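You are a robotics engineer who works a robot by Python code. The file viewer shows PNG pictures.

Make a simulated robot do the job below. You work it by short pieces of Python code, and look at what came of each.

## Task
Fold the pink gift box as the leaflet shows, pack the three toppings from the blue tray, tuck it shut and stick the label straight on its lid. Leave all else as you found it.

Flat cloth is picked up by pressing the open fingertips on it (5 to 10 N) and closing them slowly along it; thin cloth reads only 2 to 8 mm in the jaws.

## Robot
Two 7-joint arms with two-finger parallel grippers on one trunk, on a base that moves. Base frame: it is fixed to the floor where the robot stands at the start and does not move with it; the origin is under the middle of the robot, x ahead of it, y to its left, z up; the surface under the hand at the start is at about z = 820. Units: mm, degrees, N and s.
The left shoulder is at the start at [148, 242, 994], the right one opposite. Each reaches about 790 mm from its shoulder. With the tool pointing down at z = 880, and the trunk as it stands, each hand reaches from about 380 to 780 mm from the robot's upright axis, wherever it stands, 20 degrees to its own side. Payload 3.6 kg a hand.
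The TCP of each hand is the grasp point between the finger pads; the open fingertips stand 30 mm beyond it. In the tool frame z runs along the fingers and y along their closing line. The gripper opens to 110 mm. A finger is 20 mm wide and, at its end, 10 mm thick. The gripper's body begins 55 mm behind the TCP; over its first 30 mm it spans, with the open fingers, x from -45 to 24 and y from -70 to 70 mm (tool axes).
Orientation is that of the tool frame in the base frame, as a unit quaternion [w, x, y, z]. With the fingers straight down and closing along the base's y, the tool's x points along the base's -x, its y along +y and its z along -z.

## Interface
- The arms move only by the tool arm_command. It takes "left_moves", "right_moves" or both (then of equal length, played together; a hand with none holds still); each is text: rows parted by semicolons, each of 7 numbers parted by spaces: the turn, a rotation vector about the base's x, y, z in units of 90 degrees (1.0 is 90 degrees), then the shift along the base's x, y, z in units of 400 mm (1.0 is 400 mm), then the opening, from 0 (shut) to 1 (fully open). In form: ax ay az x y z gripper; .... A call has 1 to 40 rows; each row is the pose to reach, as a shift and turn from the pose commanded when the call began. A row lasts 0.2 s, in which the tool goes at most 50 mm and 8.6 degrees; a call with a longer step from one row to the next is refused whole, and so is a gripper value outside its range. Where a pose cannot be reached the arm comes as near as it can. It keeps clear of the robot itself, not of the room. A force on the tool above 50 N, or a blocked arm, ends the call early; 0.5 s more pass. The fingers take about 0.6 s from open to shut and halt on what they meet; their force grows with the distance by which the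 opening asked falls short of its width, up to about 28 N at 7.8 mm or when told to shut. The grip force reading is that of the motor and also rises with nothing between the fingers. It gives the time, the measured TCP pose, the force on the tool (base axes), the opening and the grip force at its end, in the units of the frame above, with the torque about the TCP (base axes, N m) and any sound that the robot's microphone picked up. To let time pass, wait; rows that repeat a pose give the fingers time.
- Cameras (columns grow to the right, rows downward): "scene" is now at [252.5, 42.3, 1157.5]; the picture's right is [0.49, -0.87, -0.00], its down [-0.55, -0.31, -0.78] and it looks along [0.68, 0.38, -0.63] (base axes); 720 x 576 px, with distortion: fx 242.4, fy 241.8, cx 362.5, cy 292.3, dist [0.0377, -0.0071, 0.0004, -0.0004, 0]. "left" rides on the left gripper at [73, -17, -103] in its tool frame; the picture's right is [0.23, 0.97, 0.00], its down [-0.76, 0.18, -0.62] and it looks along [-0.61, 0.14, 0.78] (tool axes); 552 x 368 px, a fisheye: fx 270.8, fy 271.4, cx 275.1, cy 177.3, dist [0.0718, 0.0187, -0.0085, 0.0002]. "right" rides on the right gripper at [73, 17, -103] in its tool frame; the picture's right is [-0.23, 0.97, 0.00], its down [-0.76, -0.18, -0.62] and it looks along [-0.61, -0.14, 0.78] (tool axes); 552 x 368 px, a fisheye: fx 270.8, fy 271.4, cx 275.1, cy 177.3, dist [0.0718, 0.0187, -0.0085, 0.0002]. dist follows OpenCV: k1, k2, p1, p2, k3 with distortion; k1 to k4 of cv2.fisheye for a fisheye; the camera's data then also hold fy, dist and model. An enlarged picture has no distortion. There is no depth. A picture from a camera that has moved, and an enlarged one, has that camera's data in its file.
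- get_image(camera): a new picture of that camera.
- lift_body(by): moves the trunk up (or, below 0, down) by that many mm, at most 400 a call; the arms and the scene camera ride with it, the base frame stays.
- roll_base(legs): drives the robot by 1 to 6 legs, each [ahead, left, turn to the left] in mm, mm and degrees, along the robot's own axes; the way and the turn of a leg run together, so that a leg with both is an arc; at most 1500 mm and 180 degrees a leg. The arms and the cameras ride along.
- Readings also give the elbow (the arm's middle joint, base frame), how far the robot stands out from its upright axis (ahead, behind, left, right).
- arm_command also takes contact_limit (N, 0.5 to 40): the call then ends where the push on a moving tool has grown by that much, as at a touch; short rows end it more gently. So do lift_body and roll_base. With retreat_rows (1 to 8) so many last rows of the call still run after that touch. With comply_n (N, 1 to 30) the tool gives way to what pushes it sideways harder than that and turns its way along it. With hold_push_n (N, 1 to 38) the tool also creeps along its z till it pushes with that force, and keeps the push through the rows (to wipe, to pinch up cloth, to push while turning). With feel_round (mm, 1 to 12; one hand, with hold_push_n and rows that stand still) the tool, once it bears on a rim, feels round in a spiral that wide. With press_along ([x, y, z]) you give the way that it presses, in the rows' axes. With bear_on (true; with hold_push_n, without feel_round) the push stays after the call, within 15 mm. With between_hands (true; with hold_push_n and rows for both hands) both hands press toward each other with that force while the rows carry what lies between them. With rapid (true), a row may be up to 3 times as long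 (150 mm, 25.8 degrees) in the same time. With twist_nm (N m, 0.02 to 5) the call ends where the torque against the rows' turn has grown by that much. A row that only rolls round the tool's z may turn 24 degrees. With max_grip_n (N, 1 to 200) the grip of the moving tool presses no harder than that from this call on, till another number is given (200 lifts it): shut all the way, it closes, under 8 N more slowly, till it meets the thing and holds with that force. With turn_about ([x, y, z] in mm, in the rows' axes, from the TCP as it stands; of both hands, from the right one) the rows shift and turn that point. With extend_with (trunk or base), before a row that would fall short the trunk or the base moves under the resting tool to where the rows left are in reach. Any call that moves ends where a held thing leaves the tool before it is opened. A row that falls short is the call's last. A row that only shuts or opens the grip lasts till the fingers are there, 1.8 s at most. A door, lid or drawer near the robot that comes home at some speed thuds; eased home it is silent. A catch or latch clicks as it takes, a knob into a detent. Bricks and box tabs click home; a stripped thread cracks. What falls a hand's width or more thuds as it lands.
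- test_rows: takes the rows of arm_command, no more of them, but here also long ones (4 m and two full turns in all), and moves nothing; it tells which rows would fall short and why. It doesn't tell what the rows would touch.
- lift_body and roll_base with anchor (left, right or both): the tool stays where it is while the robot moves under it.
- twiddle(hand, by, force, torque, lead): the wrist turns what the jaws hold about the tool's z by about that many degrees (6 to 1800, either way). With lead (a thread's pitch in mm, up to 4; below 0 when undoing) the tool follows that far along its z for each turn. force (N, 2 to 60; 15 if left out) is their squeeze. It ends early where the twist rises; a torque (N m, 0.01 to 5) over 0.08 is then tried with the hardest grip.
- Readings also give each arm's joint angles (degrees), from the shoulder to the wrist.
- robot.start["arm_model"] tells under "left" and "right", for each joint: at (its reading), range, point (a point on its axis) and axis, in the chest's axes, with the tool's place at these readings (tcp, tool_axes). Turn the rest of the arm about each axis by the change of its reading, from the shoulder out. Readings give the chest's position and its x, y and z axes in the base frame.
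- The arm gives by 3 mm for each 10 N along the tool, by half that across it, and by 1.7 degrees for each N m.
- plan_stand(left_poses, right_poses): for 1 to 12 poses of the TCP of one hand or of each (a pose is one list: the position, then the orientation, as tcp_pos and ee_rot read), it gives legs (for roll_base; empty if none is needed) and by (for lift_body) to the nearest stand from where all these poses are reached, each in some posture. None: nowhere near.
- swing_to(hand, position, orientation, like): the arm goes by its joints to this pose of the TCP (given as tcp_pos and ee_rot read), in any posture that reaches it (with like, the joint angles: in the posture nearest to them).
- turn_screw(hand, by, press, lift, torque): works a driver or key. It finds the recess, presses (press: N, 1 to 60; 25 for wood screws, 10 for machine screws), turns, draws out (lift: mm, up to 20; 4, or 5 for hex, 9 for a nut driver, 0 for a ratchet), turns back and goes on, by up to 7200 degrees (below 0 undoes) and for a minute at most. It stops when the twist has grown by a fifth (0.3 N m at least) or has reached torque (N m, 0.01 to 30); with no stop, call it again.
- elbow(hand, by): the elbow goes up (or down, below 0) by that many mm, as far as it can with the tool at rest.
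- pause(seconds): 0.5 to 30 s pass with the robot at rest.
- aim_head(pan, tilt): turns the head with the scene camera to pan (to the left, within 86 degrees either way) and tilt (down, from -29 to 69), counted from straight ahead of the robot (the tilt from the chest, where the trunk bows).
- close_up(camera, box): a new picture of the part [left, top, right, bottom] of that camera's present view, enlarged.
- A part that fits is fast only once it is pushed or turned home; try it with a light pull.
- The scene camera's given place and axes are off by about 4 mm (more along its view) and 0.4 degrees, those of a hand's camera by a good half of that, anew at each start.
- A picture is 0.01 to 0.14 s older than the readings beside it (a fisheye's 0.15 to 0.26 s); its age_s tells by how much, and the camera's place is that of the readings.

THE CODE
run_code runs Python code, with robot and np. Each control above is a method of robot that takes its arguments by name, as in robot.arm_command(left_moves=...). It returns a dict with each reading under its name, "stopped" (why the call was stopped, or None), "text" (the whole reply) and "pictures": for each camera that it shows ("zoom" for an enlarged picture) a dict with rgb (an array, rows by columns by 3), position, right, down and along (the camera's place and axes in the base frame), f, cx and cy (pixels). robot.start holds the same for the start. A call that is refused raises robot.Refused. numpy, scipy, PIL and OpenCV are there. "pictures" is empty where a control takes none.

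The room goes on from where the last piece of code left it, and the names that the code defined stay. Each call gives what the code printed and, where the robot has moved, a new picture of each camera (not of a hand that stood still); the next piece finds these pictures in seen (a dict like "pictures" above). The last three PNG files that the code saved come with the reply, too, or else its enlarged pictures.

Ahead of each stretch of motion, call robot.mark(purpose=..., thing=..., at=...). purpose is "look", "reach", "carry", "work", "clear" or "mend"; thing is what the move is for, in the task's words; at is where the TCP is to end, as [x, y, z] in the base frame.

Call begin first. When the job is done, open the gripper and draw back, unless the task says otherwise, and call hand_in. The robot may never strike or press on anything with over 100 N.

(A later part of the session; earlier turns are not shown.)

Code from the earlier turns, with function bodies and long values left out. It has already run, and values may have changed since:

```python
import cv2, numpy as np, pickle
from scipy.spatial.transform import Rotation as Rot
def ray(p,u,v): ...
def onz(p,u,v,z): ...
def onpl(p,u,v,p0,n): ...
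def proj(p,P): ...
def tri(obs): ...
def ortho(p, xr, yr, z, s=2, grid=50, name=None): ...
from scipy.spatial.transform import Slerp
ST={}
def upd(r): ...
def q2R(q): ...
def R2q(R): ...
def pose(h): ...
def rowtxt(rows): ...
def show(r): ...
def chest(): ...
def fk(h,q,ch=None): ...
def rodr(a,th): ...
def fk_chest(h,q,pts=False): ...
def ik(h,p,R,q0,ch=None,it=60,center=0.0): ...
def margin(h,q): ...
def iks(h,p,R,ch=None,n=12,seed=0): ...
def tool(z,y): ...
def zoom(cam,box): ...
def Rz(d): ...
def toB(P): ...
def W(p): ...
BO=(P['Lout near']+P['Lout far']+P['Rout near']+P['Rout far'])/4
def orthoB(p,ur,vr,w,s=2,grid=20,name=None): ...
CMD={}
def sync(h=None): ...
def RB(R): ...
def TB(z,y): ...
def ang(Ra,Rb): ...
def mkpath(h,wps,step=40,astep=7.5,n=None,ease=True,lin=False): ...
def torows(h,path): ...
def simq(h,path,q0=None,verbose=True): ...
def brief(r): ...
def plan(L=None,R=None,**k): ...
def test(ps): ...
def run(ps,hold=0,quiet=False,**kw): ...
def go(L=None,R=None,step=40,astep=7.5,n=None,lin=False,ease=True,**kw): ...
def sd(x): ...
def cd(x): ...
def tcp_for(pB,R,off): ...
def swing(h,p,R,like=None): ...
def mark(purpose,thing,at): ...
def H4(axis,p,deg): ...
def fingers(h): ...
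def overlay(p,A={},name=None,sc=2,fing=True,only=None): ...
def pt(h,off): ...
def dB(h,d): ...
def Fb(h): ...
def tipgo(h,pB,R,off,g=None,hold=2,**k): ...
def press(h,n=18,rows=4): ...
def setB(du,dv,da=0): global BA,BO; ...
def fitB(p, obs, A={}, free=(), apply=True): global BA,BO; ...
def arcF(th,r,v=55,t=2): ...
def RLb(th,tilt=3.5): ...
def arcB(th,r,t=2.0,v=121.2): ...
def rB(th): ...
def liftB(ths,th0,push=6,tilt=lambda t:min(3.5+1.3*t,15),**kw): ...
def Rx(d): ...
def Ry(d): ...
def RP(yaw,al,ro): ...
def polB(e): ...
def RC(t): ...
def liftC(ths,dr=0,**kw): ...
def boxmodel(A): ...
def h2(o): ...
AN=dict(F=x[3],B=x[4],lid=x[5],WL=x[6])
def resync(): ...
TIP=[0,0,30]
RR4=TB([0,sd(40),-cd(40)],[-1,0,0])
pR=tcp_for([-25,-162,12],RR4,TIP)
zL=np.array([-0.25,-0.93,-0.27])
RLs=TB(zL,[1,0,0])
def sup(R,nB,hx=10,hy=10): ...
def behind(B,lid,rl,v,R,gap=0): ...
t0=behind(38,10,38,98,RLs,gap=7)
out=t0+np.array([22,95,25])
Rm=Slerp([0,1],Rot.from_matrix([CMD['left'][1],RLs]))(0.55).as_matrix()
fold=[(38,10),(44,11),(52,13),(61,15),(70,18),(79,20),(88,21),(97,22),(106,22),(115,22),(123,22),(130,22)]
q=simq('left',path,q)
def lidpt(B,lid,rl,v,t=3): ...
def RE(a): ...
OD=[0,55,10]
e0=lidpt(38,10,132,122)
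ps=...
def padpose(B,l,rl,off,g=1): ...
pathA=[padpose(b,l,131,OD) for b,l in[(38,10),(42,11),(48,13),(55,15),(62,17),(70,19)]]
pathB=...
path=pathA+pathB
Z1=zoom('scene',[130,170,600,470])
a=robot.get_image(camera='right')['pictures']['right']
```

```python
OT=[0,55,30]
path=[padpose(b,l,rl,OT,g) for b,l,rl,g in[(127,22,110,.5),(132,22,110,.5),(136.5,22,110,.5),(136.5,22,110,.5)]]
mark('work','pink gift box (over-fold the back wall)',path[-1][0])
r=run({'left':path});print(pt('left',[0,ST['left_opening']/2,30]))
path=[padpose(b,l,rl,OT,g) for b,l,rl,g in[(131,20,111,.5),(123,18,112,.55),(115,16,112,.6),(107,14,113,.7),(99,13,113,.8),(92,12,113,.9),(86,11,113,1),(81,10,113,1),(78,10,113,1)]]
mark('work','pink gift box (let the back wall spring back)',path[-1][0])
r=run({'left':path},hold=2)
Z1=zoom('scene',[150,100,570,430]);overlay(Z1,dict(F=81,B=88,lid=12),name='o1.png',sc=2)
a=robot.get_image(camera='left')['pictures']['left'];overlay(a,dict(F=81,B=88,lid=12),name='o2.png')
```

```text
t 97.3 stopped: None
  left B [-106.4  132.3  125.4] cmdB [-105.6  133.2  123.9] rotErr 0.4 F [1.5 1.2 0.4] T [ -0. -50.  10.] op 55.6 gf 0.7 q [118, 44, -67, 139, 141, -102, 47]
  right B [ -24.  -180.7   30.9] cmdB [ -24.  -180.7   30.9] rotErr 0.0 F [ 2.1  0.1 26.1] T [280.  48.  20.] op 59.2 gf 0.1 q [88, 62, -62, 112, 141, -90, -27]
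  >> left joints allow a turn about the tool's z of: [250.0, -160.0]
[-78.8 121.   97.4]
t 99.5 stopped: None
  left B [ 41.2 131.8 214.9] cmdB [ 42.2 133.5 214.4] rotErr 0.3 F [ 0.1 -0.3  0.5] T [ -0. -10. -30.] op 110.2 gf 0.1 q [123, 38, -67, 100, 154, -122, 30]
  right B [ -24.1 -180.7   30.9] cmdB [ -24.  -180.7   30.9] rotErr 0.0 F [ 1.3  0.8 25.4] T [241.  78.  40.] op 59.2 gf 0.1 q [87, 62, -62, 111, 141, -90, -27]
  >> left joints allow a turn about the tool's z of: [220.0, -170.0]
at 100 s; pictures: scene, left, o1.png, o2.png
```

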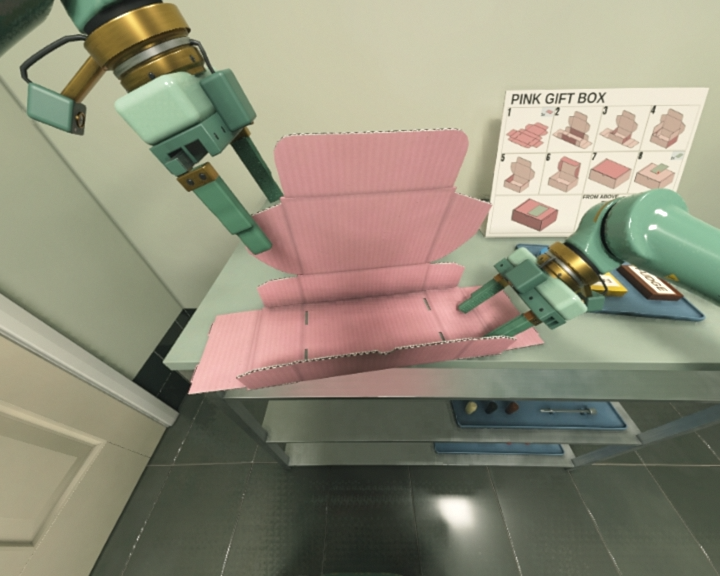

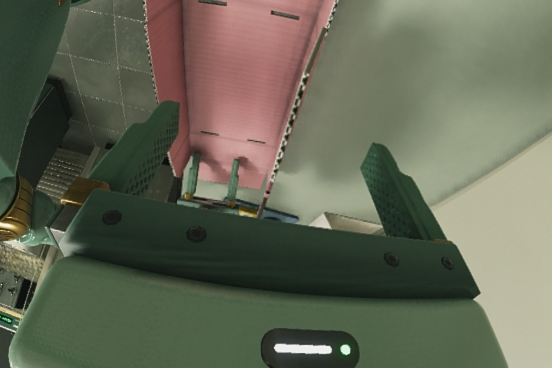

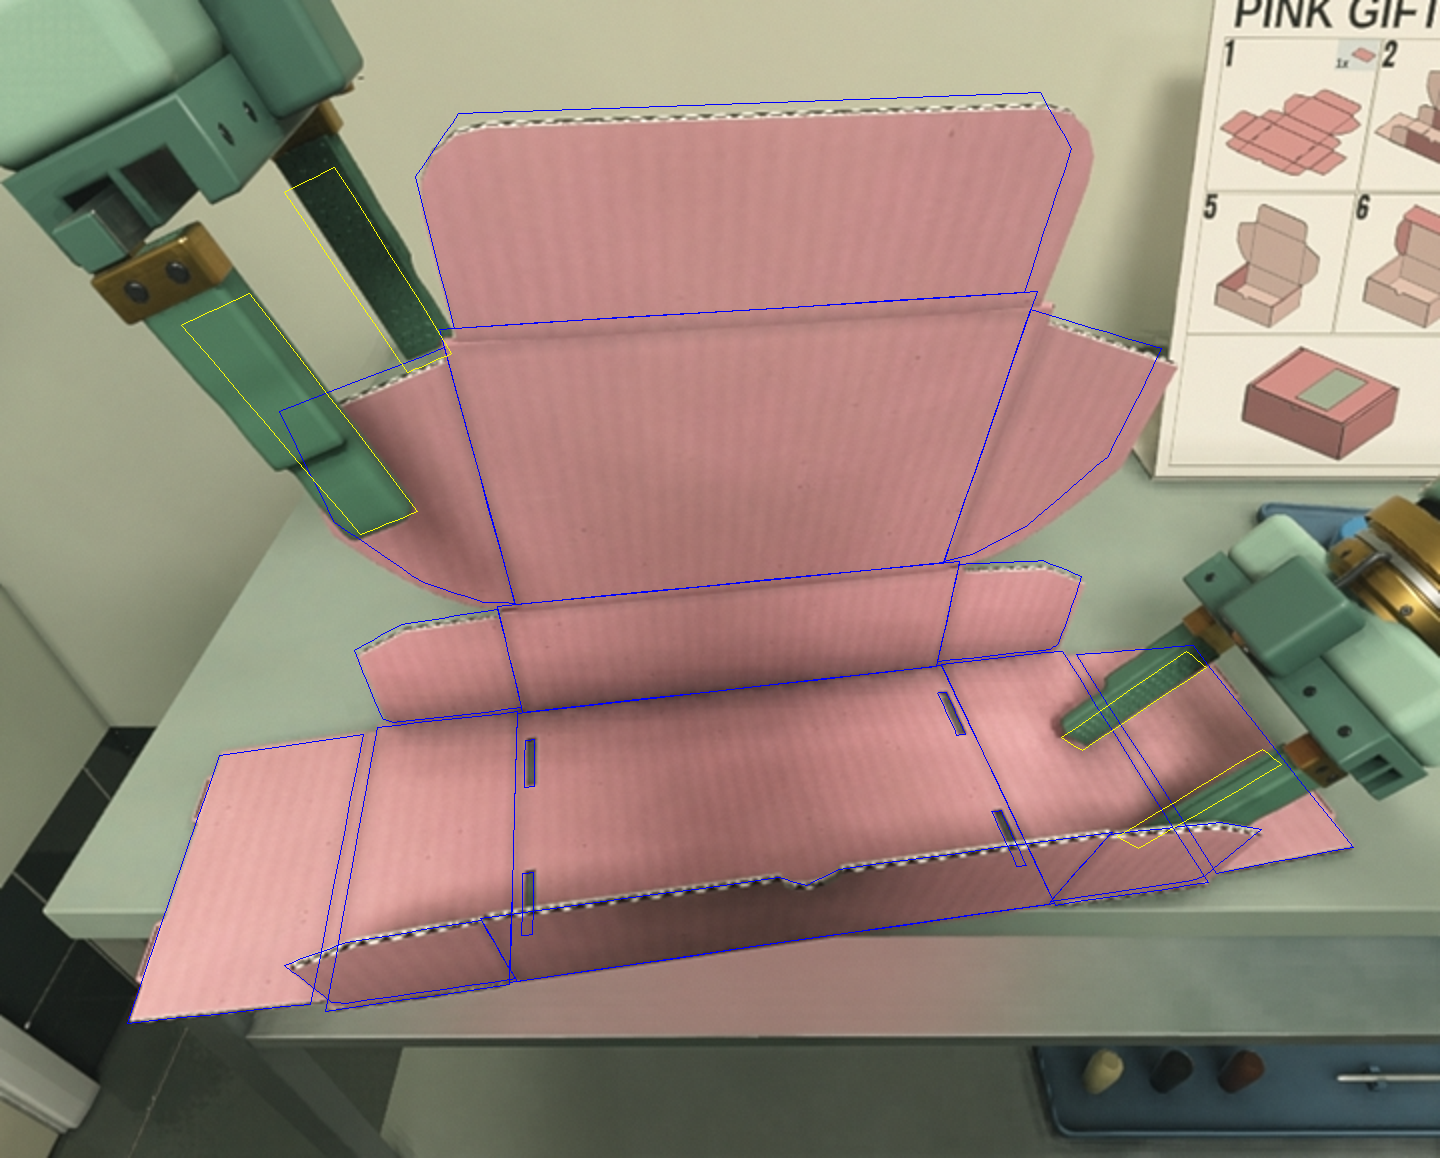

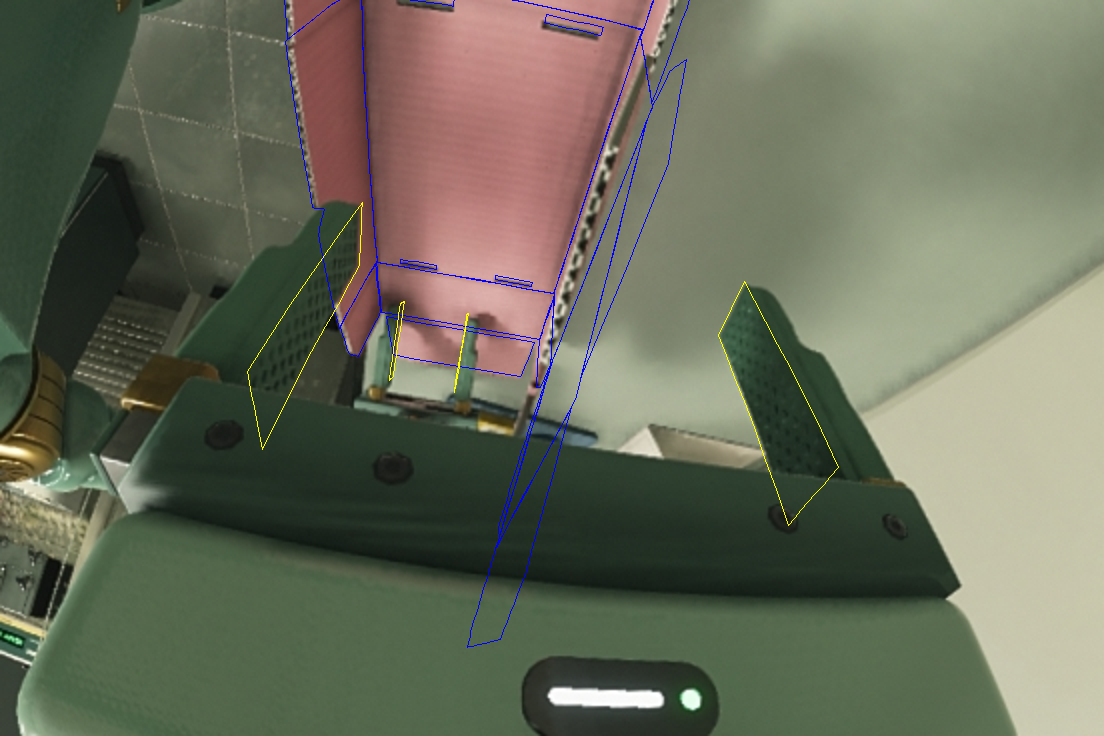

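```python
press('right',34,rows=3)
Rn=RP(0,0,20);OI=[0,-55,30]
p1=tcp_for([73,124,186],Rn,OI)
mark('work','pink gift box (set the lid upright)',p1)
go(L=[(p1,Rn,1)],step=20,quiet=True);print(pt('left',OI),Fb('left'))
RE5=RP(0,0,50);g7=70/110
def earB(phi,r,s=1,w=33,gap=0,u0=75):
    d=np.array([-sd(phi),s*cd(phi),0]);m=np.array([cd(phi),s*sd(phi),0])
    return np.array([u0,s*114.5,w])+r*d+(3+gap+4.5*abs(m[0]))*m
OE=[-10,35+4.5,30]   # middle of the back finger's inner tip edge
pe=tcp_for(earB(0,53,gap=16),RE5,OE)
Rm=RP(0,0,36)
ps=plan(L=[(tcp_for([60,190,190],RP(0,0,26),OI),RP(0,0,26),1),(tcp_for([125,215,120],RP(0,0,42),OE),RP(0,0,42),0.8),(pe,RE5,g7)],step=35);test(ps)
mark('reach','pink gift box (back left ear)',pe)
run(ps)
Z1=zoom('scene',[150,100,570,430]);overlay(Z1,dict(F=81,B=87,lid=8),name='o1.png',sc=2)
a=robot.get_image(camera='left')['pictures']['left'];overlay(a,dict(F=81,B=87,lid=8),name='o2.png')
```

```text
press right [ -24.1 -180.8   30.8] [ 2.7 -1.  35.2] None
[ 71.  123.6 187. ] [-0.2 -1.4 -0.5]
left sim: err 0.0 minmargin 10 jump 12 [ 75.  63. -49. 114. 131. -75. -19.] elbow [-132.  550.  102.]
8 rows: every row is in reach
t 103.8 stopped: None
  left B [ 59.2 197.6  48.4] cmdB [ 59.  196.9  44.6] rotErr 0.4 F [-0.8  0.1  0.3] T [-30. -20. -10.] op 69.7 gf 0.1 q [72, 61, -44, 115, 130, -78, -16]
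  right B [ -24.1 -180.8   30.8] cmdB [ -24.1 -180.8   30.8] rotErr 0.2 F [ 2.2 -1.3 32.2] T [361.  97.  60.] op 59.2 gf 0.0 q [88, 62, -62, 112, 141, -90, -27]
  >> left joints allow a turn about the tool's z of: [210.0, -200.0]
at 104 s; pictures: scene, left, o1.png, o2.png
```

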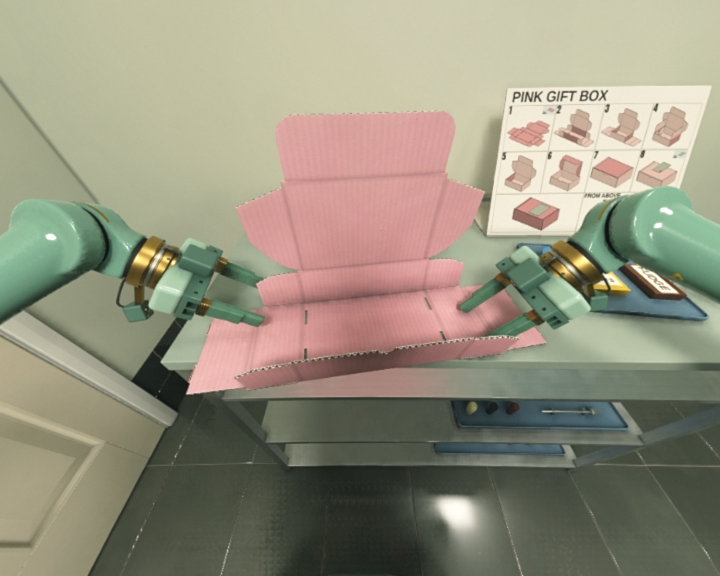

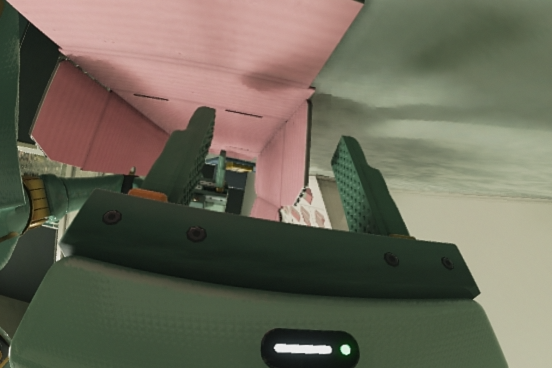

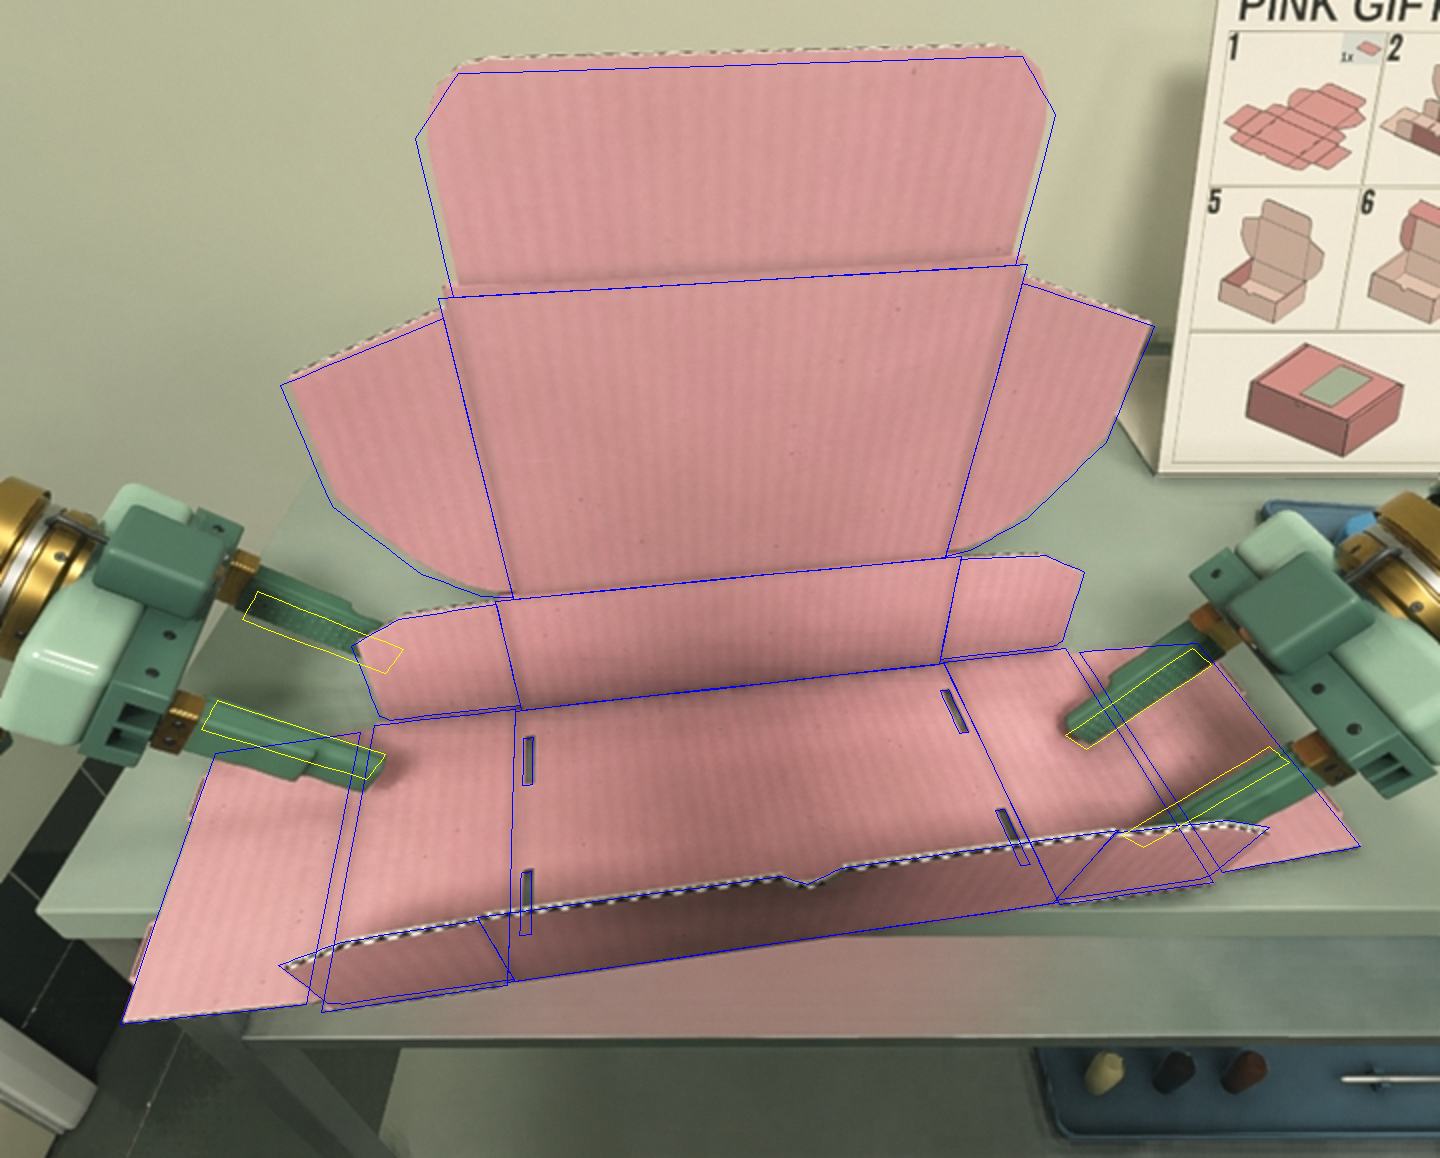

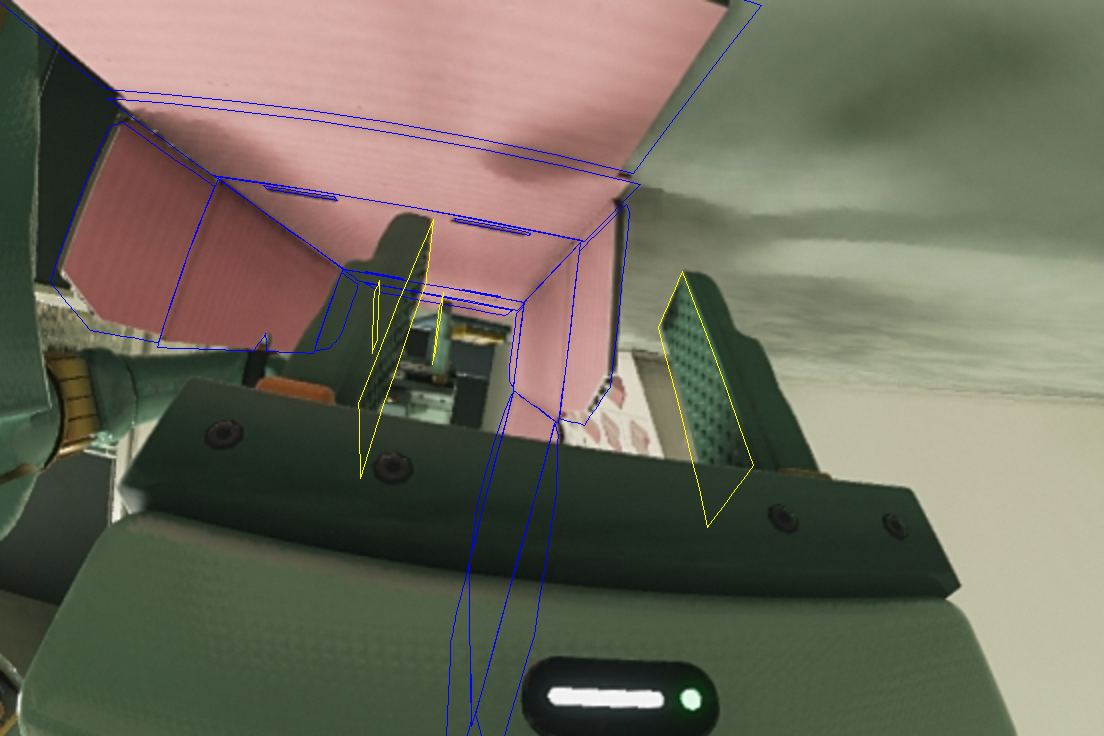

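```python
AN=dict(F=81,B=86,lid=7)
phis=[(0,54),(12,54),(26,54),(41,54),(56,53),(71,53),(86,52),(100,52),(113,51),(125,51),(134,51),(140,51)]
path=[(tcp_for(earB(p,r),RE5,OE),RE5,g7) for p,r in phis]
mark('work','pink gift box (fold the back left ear in)',path[-1][0])
r=run({'left':path},hold=2)
Z1=zoom('scene',[200,220,400,400]);overlay(Z1,dict(AN,BL=140),name='o1.png',sc=1)
a=robot.get_image(camera='left')['pictures']['left'];overlay(a,dict(AN,BL=140),name='o2.png')
```

```text
t 106.7 stopped: None
  left B [ -4.7 109.2  46. ] cmdB [ -2.2 109.   44.6] rotErr 0.3 F [-1.2  1.9 -0.3] T [-10. -20.  90.] op 69.7 gf 0.0 q [74, 52, -50, 129, 111, -73, 6]
  right B [ -24.1 -180.8   30.8] cmdB [ -24.1 -180.8   30.8] rotErr 0.2 F [ 3.3 -0.8 32.4] T [361.  97.  50.] op 59.2 gf 0.0 q [88, 62, -62, 112, 141, -90, -27]
  >> left joints allow a turn about the tool's z of: [190.0, -170.0]
at 107 s; pictures: scene, left, o1.png, o2.png
```

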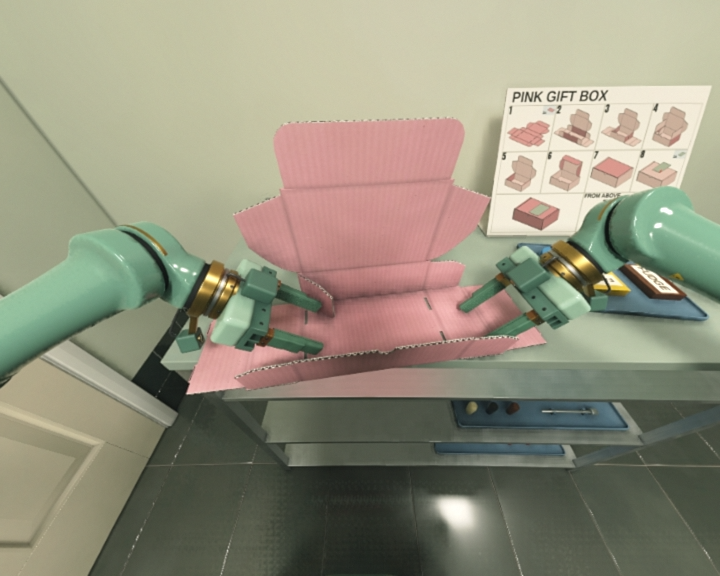

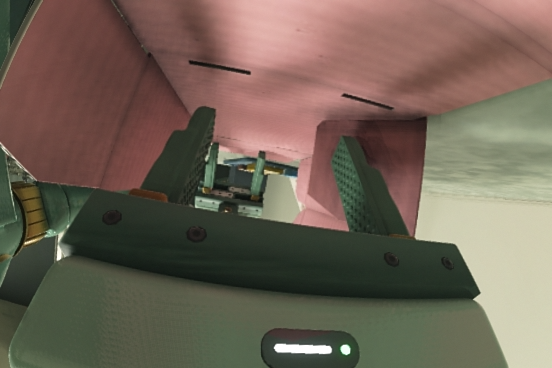

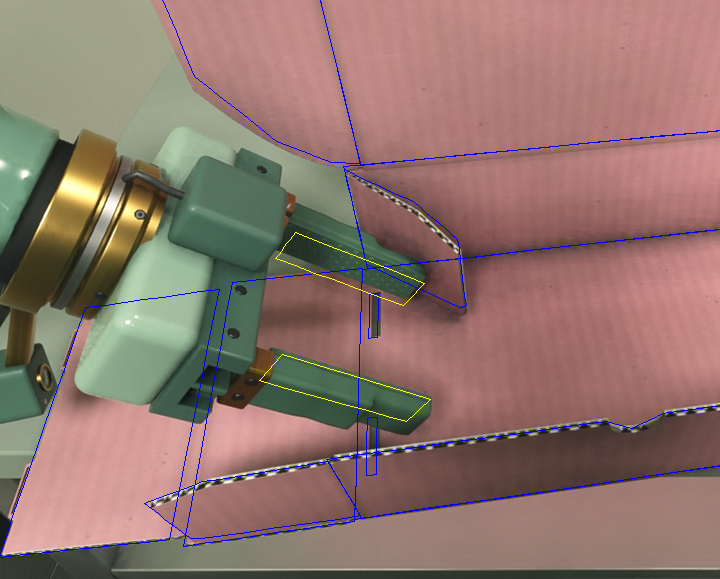

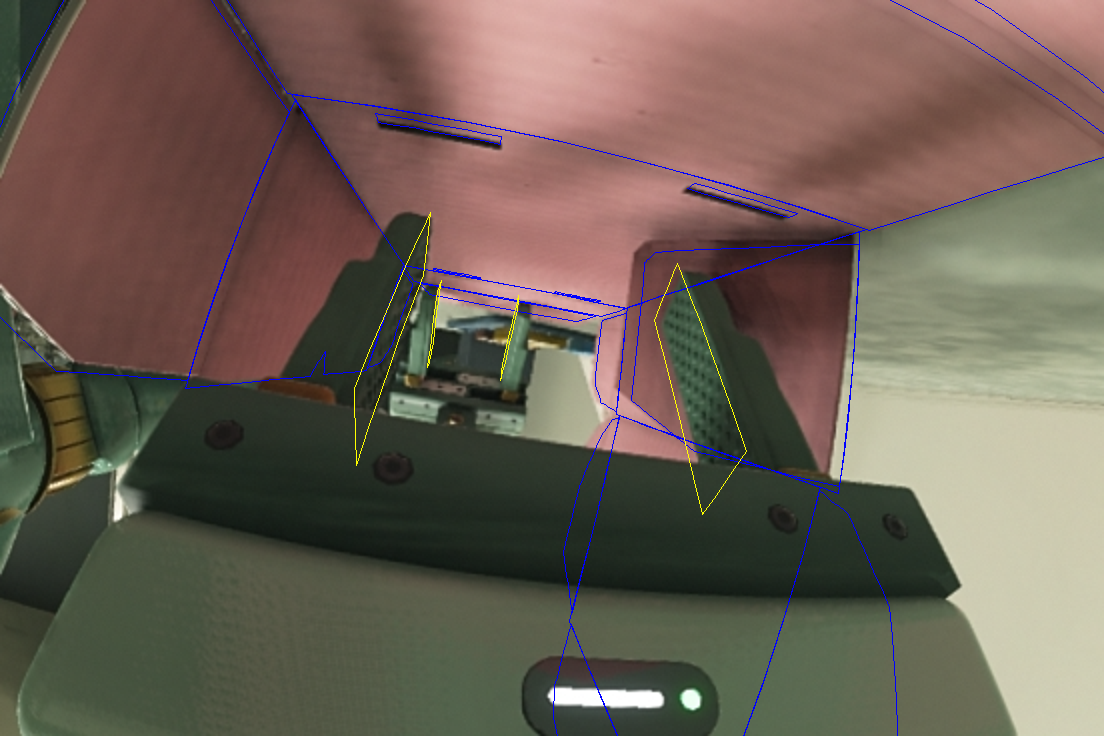

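```python
def earF(phi,r,R,s=1,w=27,gap=0,F=83):
    u0=-75-(w+4)/np.tan(np.radians(F))
    d=np.array([sd(phi),s*cd(phi),0]);m=np.array([-cd(phi),s*sd(phi),0])
    return np.array([u0,s*114.5,w])+r*d+(3+gap+sup(R,m,10,9))*m
RF=RP(0,0,35)
back=[(tcp_for(earB(p,52),RE5,OE),RE5,g7) for p in(125,105,85)]
wp=back[1:]+[(tcp_for([0,200,55],RP(0,0,46),TIP),RP(0,0,46),0.35),(tcp_for([-90,215,60],RP(0,0,39),TIP),RP(0,0,39),0),(tcp_for(earF(0,54,RF,gap=20),RF,TIP),RF,0)]
ps=plan(L=wp,step=30);test(ps)
phis=[(0,54),(12,54),(26,54),(41,54),(56,53),(71,53),(86,52),(100,52),(113,51),(125,51),(134,51),(140,51)]
pathF=[(tcp_for(earF(p,r,RF),RF,TIP),RF,0) for p,r in phis]
q=simq('left',ps['left']);simq('left',pathF,q)
```

```text
left sim: err 57.3 minmargin 0 jump 10 [ 78.  70. -46. 144. 122. -84.  22.] elbow [-151.  573.  126.]
10 rows: left hand would fall short: row 8, 9, 10 (row 8: joint 4 at its end (1 is at the shoulder); short by 18.0 mm and 2.0 degrees; the last pose is in reach with the trunk moved by 100.0 mm; with extend_with the robot looks for a place from which the rows are in reach)
left sim: err 57.3 minmargin 0 jump 10 [ 78.  70. -46. 144. 122. -84.  22.] elbow [-151.  573.  126.]
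left sim: err 27.3 minmargin 0 jump 3 [ 92.  48. -63. 132. 114. -86.  26.] elbow [-60. 486. 120.]
at 107 s; pictures: scene
```

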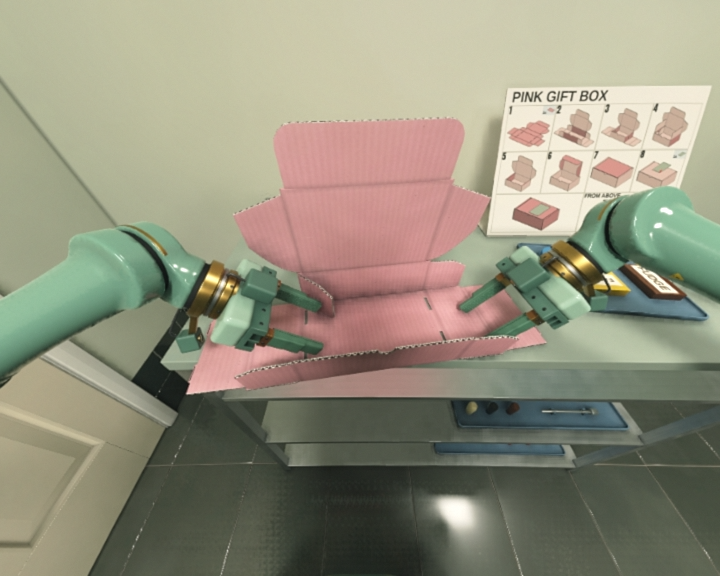

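```python
wp=back[1:]+[(tcp_for([-5,205,55],RP(0,0,42),TIP),RP(0,0,42),0.2)]
mark('clear','pink gift box (back left ear)',wp[-1][0])
go(L=wp,step=30,quiet=True)
mark('reach','pink gift box (front left ear)',CMD['left'][0]+Rz(-8.4)@[-80,0,0])
r=upd(robot.roll_base(legs=[[-80,0,0]],anchor='right'));resync();brief(r);print(ST['robot x, y, heading'])
Z1=zoom('scene',[190,190,550,420]);overlay(Z1,dict(AN,B=90,BL=90),name='o1.png',sc=2)
a=robot.get_image(camera='left')['pictures']['left'];overlay(a,dict(AN,B=90,BL=90),name='o2.png')
```

```text
t 110.2 stopped: None
  left B [-85.3 236.4  78.3] cmdB [-85.3 236.4  78.3] rotErr 0.0 F [ 0.   0.  -0.3] T [10. 50. 40.] op 21.8 gf 0.1 q [76, 72, -42, 129, 135, -83, -5]
  right B [ -24.1 -180.8   30.9] cmdB [ -24.1 -180.8   30.9] rotErr 0.0 F [-0.5 -1.3 30.9] T [332. 177. -20.] op 59.2 gf 0.1 q [92, 50, -63, 90, 144, -99, -31]
[-26.8, 431.7, -8.1]
at 110 s; pictures: scene, left, o1.png, o2.png
```

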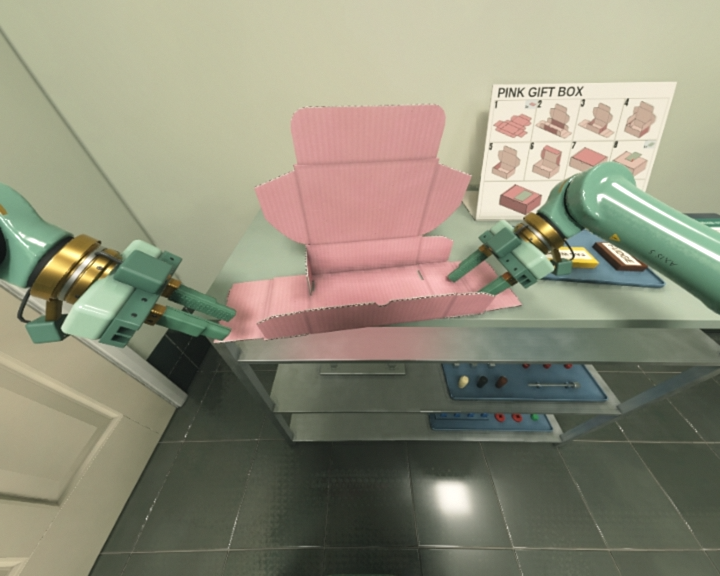

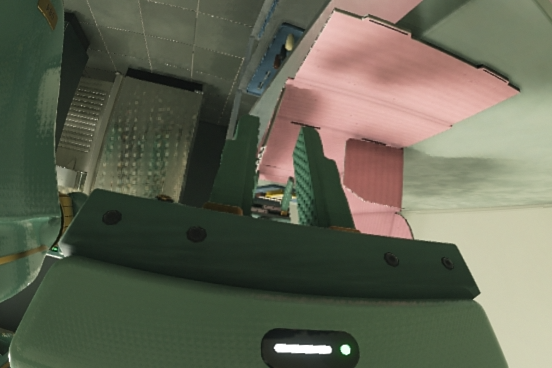

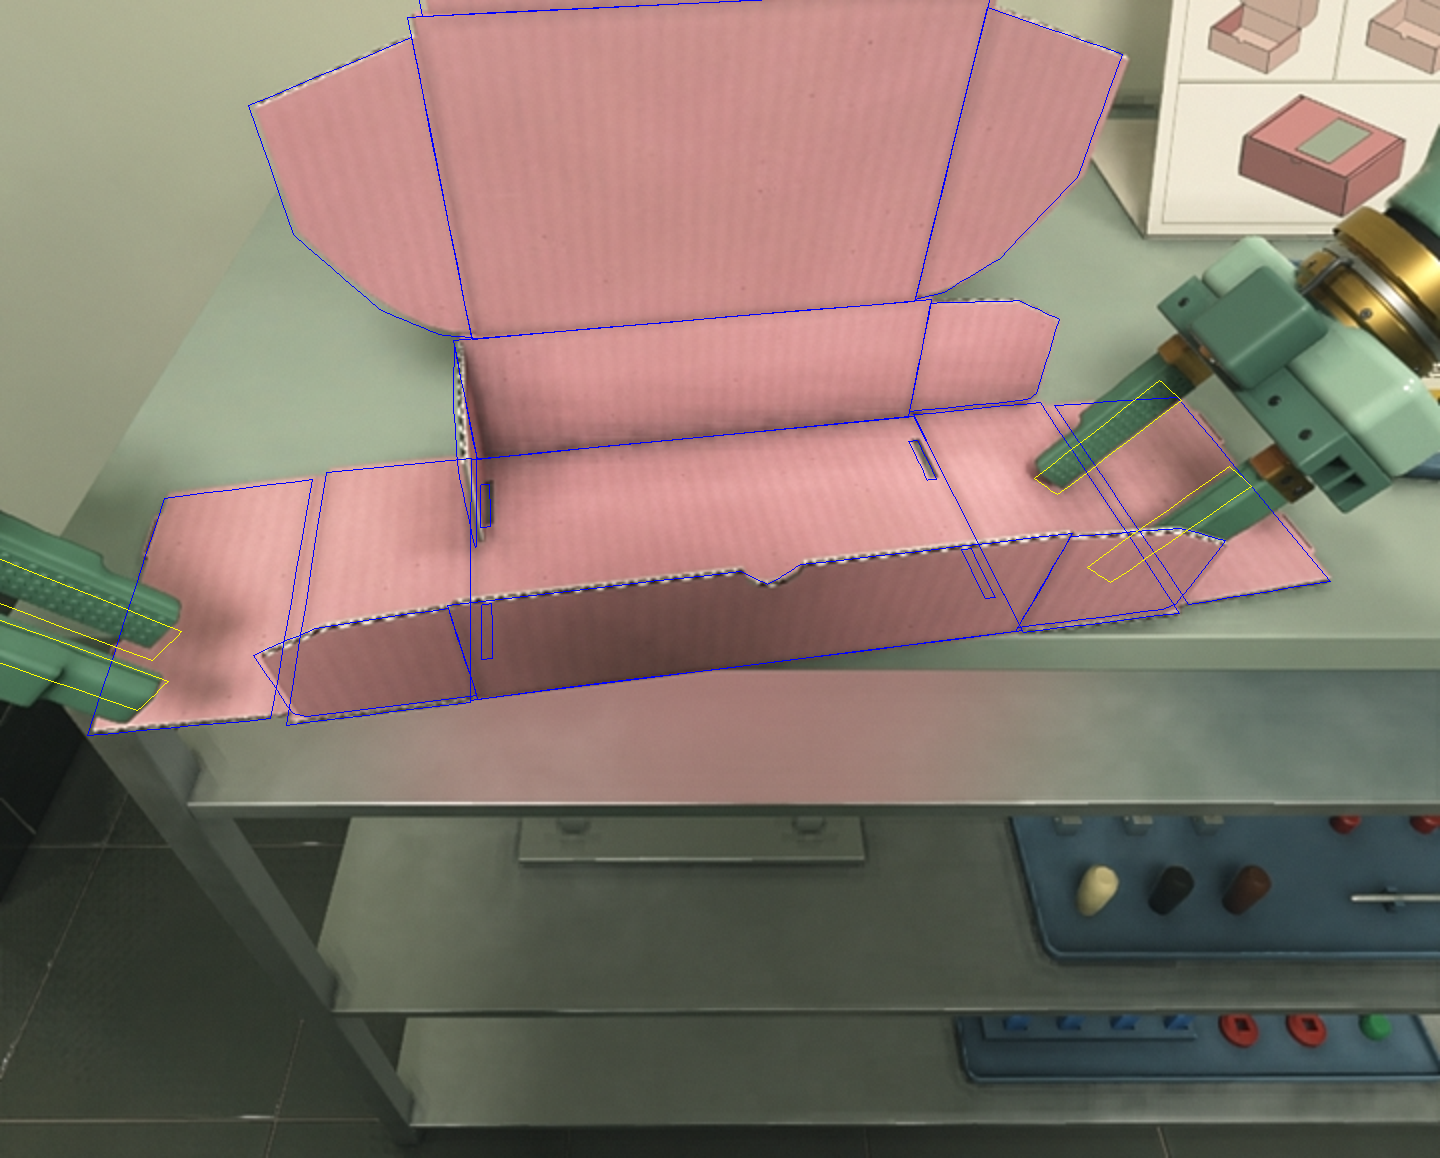

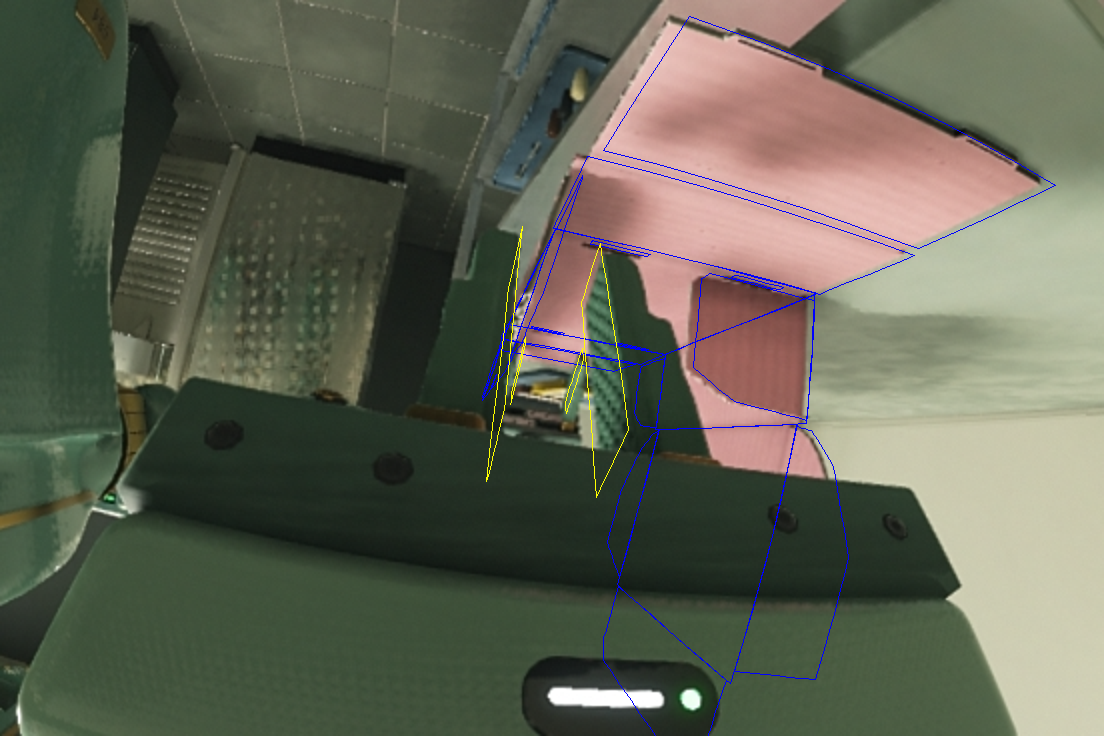

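```python
press('right',34,rows=2)
AN=dict(F=81,B=90,lid=7,BL=92)
ps=plan(L=[(tcp_for([-108,195,42],RF,TIP),RF,0),(tcp_for(earF(0,54,RF,w=33,gap=14,F=81),RF,TIP),RF,0)],step=25)
phis=[(0,54,81),(12,54,84),(26,54,87),(41,54,88),(56,53,88),(71,53,88),(86,52,88),(100,52,88),(113,51,88),(125,51,88),(133,51,88),(139,51,88)]
pathF=[(tcp_for(earF(p,r,RF,w=33,F=F),RF,TIP),RF,0) for p,r,F in phis]
test({'left':ps['left']+pathF})
mark('reach','pink gift box (front left ear)',ps['left'][-1][0]);run(ps,quiet=True)
mark('work','pink gift box (fold the front left ear in)',pathF[-1][0]);r=run({'left':pathF},hold=1)
Z1=zoom('scene',[220,230,400,374]);overlay(Z1,dict(AN,F=88,FL=138),name='o1.png',sc=1)
a=robot.get_image(camera='left')['pictures']['left'];overlay(a,dict(AN,F=88,FL=138),name='o2.png')
```

```text
press right [ -24.1 -180.9   30.8] [-1.1 -0.3 34.8] None
left sim: err 0.0 minmargin 9 jump 9 [ 94.  42. -63. 114. 119. -89.  13.] elbow [-122.  471.  121.]
15 rows: every row is in reach
t 114.6 stopped: None
  left B [-30.4 103.7  58.9] cmdB [-31.4 103.2  57.6] rotErr 0.2 F [-0.3  2.5  0.6] T [-10.  30. -10.] op 0.1 gf 21.5 q [90, 40, -58, 113, 119, -94, 15]
  right B [ -24.1 -180.9   30.8] cmdB [ -24.1 -180.9   30.8] rotErr 0.1 F [-1.5 -1.6 33.9] T [392. 257.   0.] op 59.2 gf 0.1 q [92, 50, -63, 90, 144, -99, -31]
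  >> left joints allow a turn about the tool's z of: [220.0, -210.0]
at 115 s; pictures: scene, left, o1.png, o2.png
```

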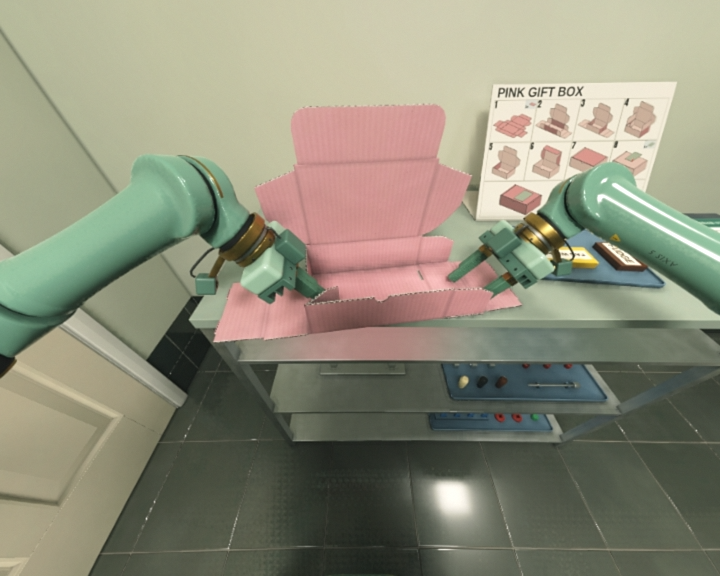

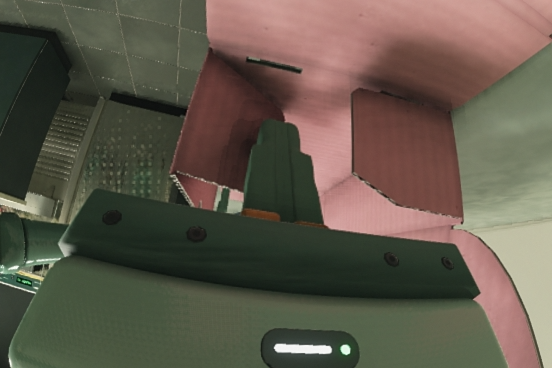

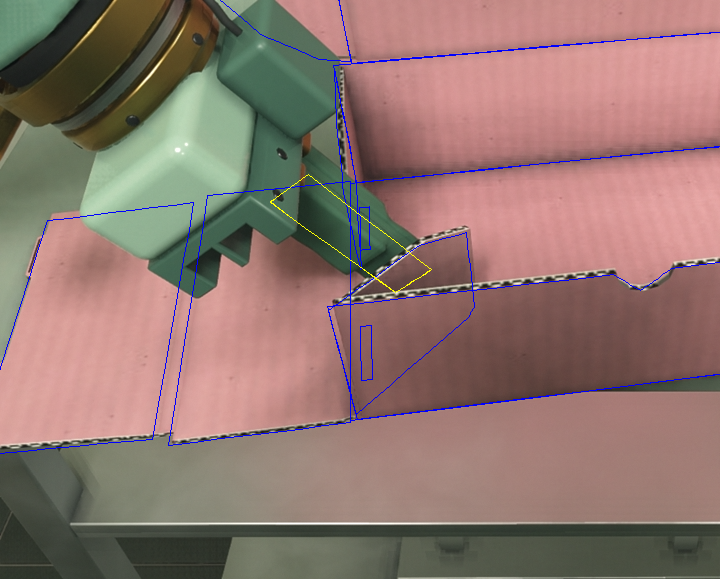

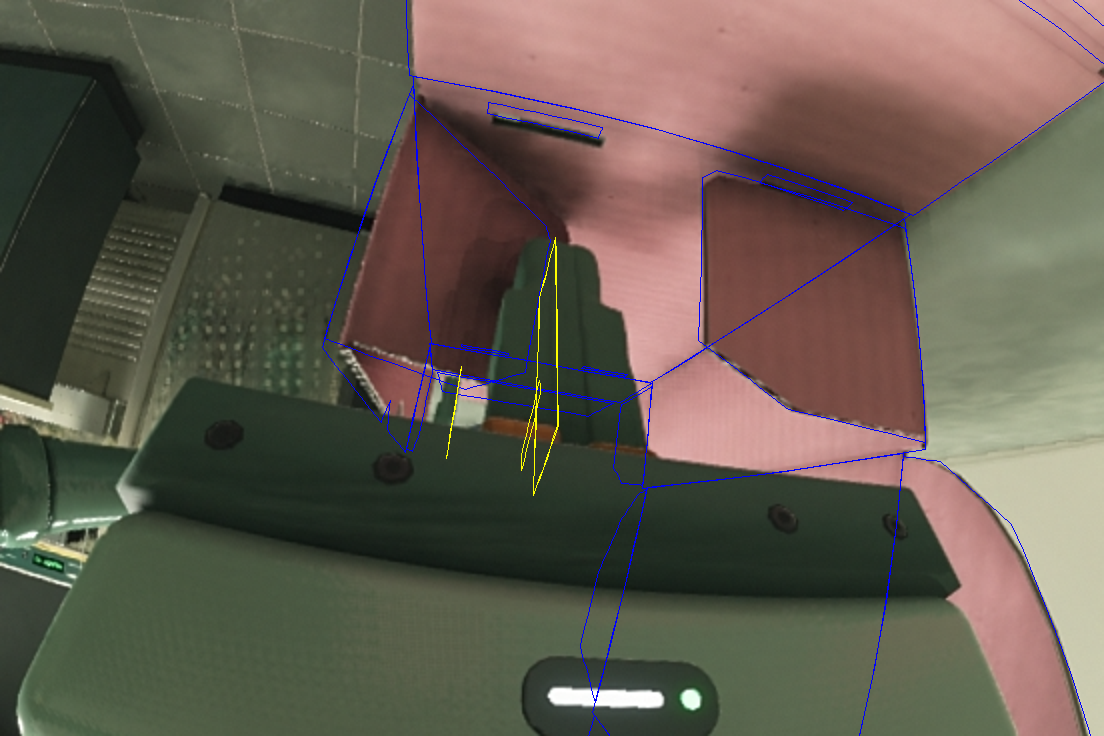

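```python
path=[(tcp_for(earF(p,51.5,RF,w=33,F=88),RF,TIP),RF,0) for p in(142,142,126,106,86)]
mark('work','pink gift box (fold the front left ear in)',path[0][0]);run({'left':path},quiet=True)
RH=RP(0,0,20);pH=tcp_for([-8,50,9],RH,TIP)
ps=plan(L=[(tcp_for([-20,145,75],RP(0,0,30),TIP),RP(0,0,30),0.1),(tcp_for([-10,100,98],RP(0,0,24),TIP),RP(0,0,24),0.4),(tcp_for([-8,58,60],RH,TIP),RH,0.55),(pH,RH,0.55)],step=28);test(ps)
mark('reach','pink gift box (hold the base down)',pH);run(ps,quiet=True)
press('left',26)
Z1=zoom('scene',[190,190,550,420]);overlay(Z1,dict(AN,F=88,FL=90),name='o1.png',sc=2)
a=robot.get_image(camera='left')['pictures']['left'];overlay(a,dict(AN,F=88,FL=90),name='o2.png')
a=robot.get_image(camera='right')['pictures']['right'];overlay(a,dict(AN,F=88,FL=90),name='o3.png')
```

```text
left sim: err 0.0 minmargin 29 jump 7 [ 104.   28.  -74.  100.  121. -101.   21.] elbow [-88. 396. 152.]
8 rows: every row is in reach
press left [-5.7 59.4 34.3] [ 1.8 -1.2 27.5] None
at 120 s; pictures: scene, left, o1.png, o2.png, o3.png
```

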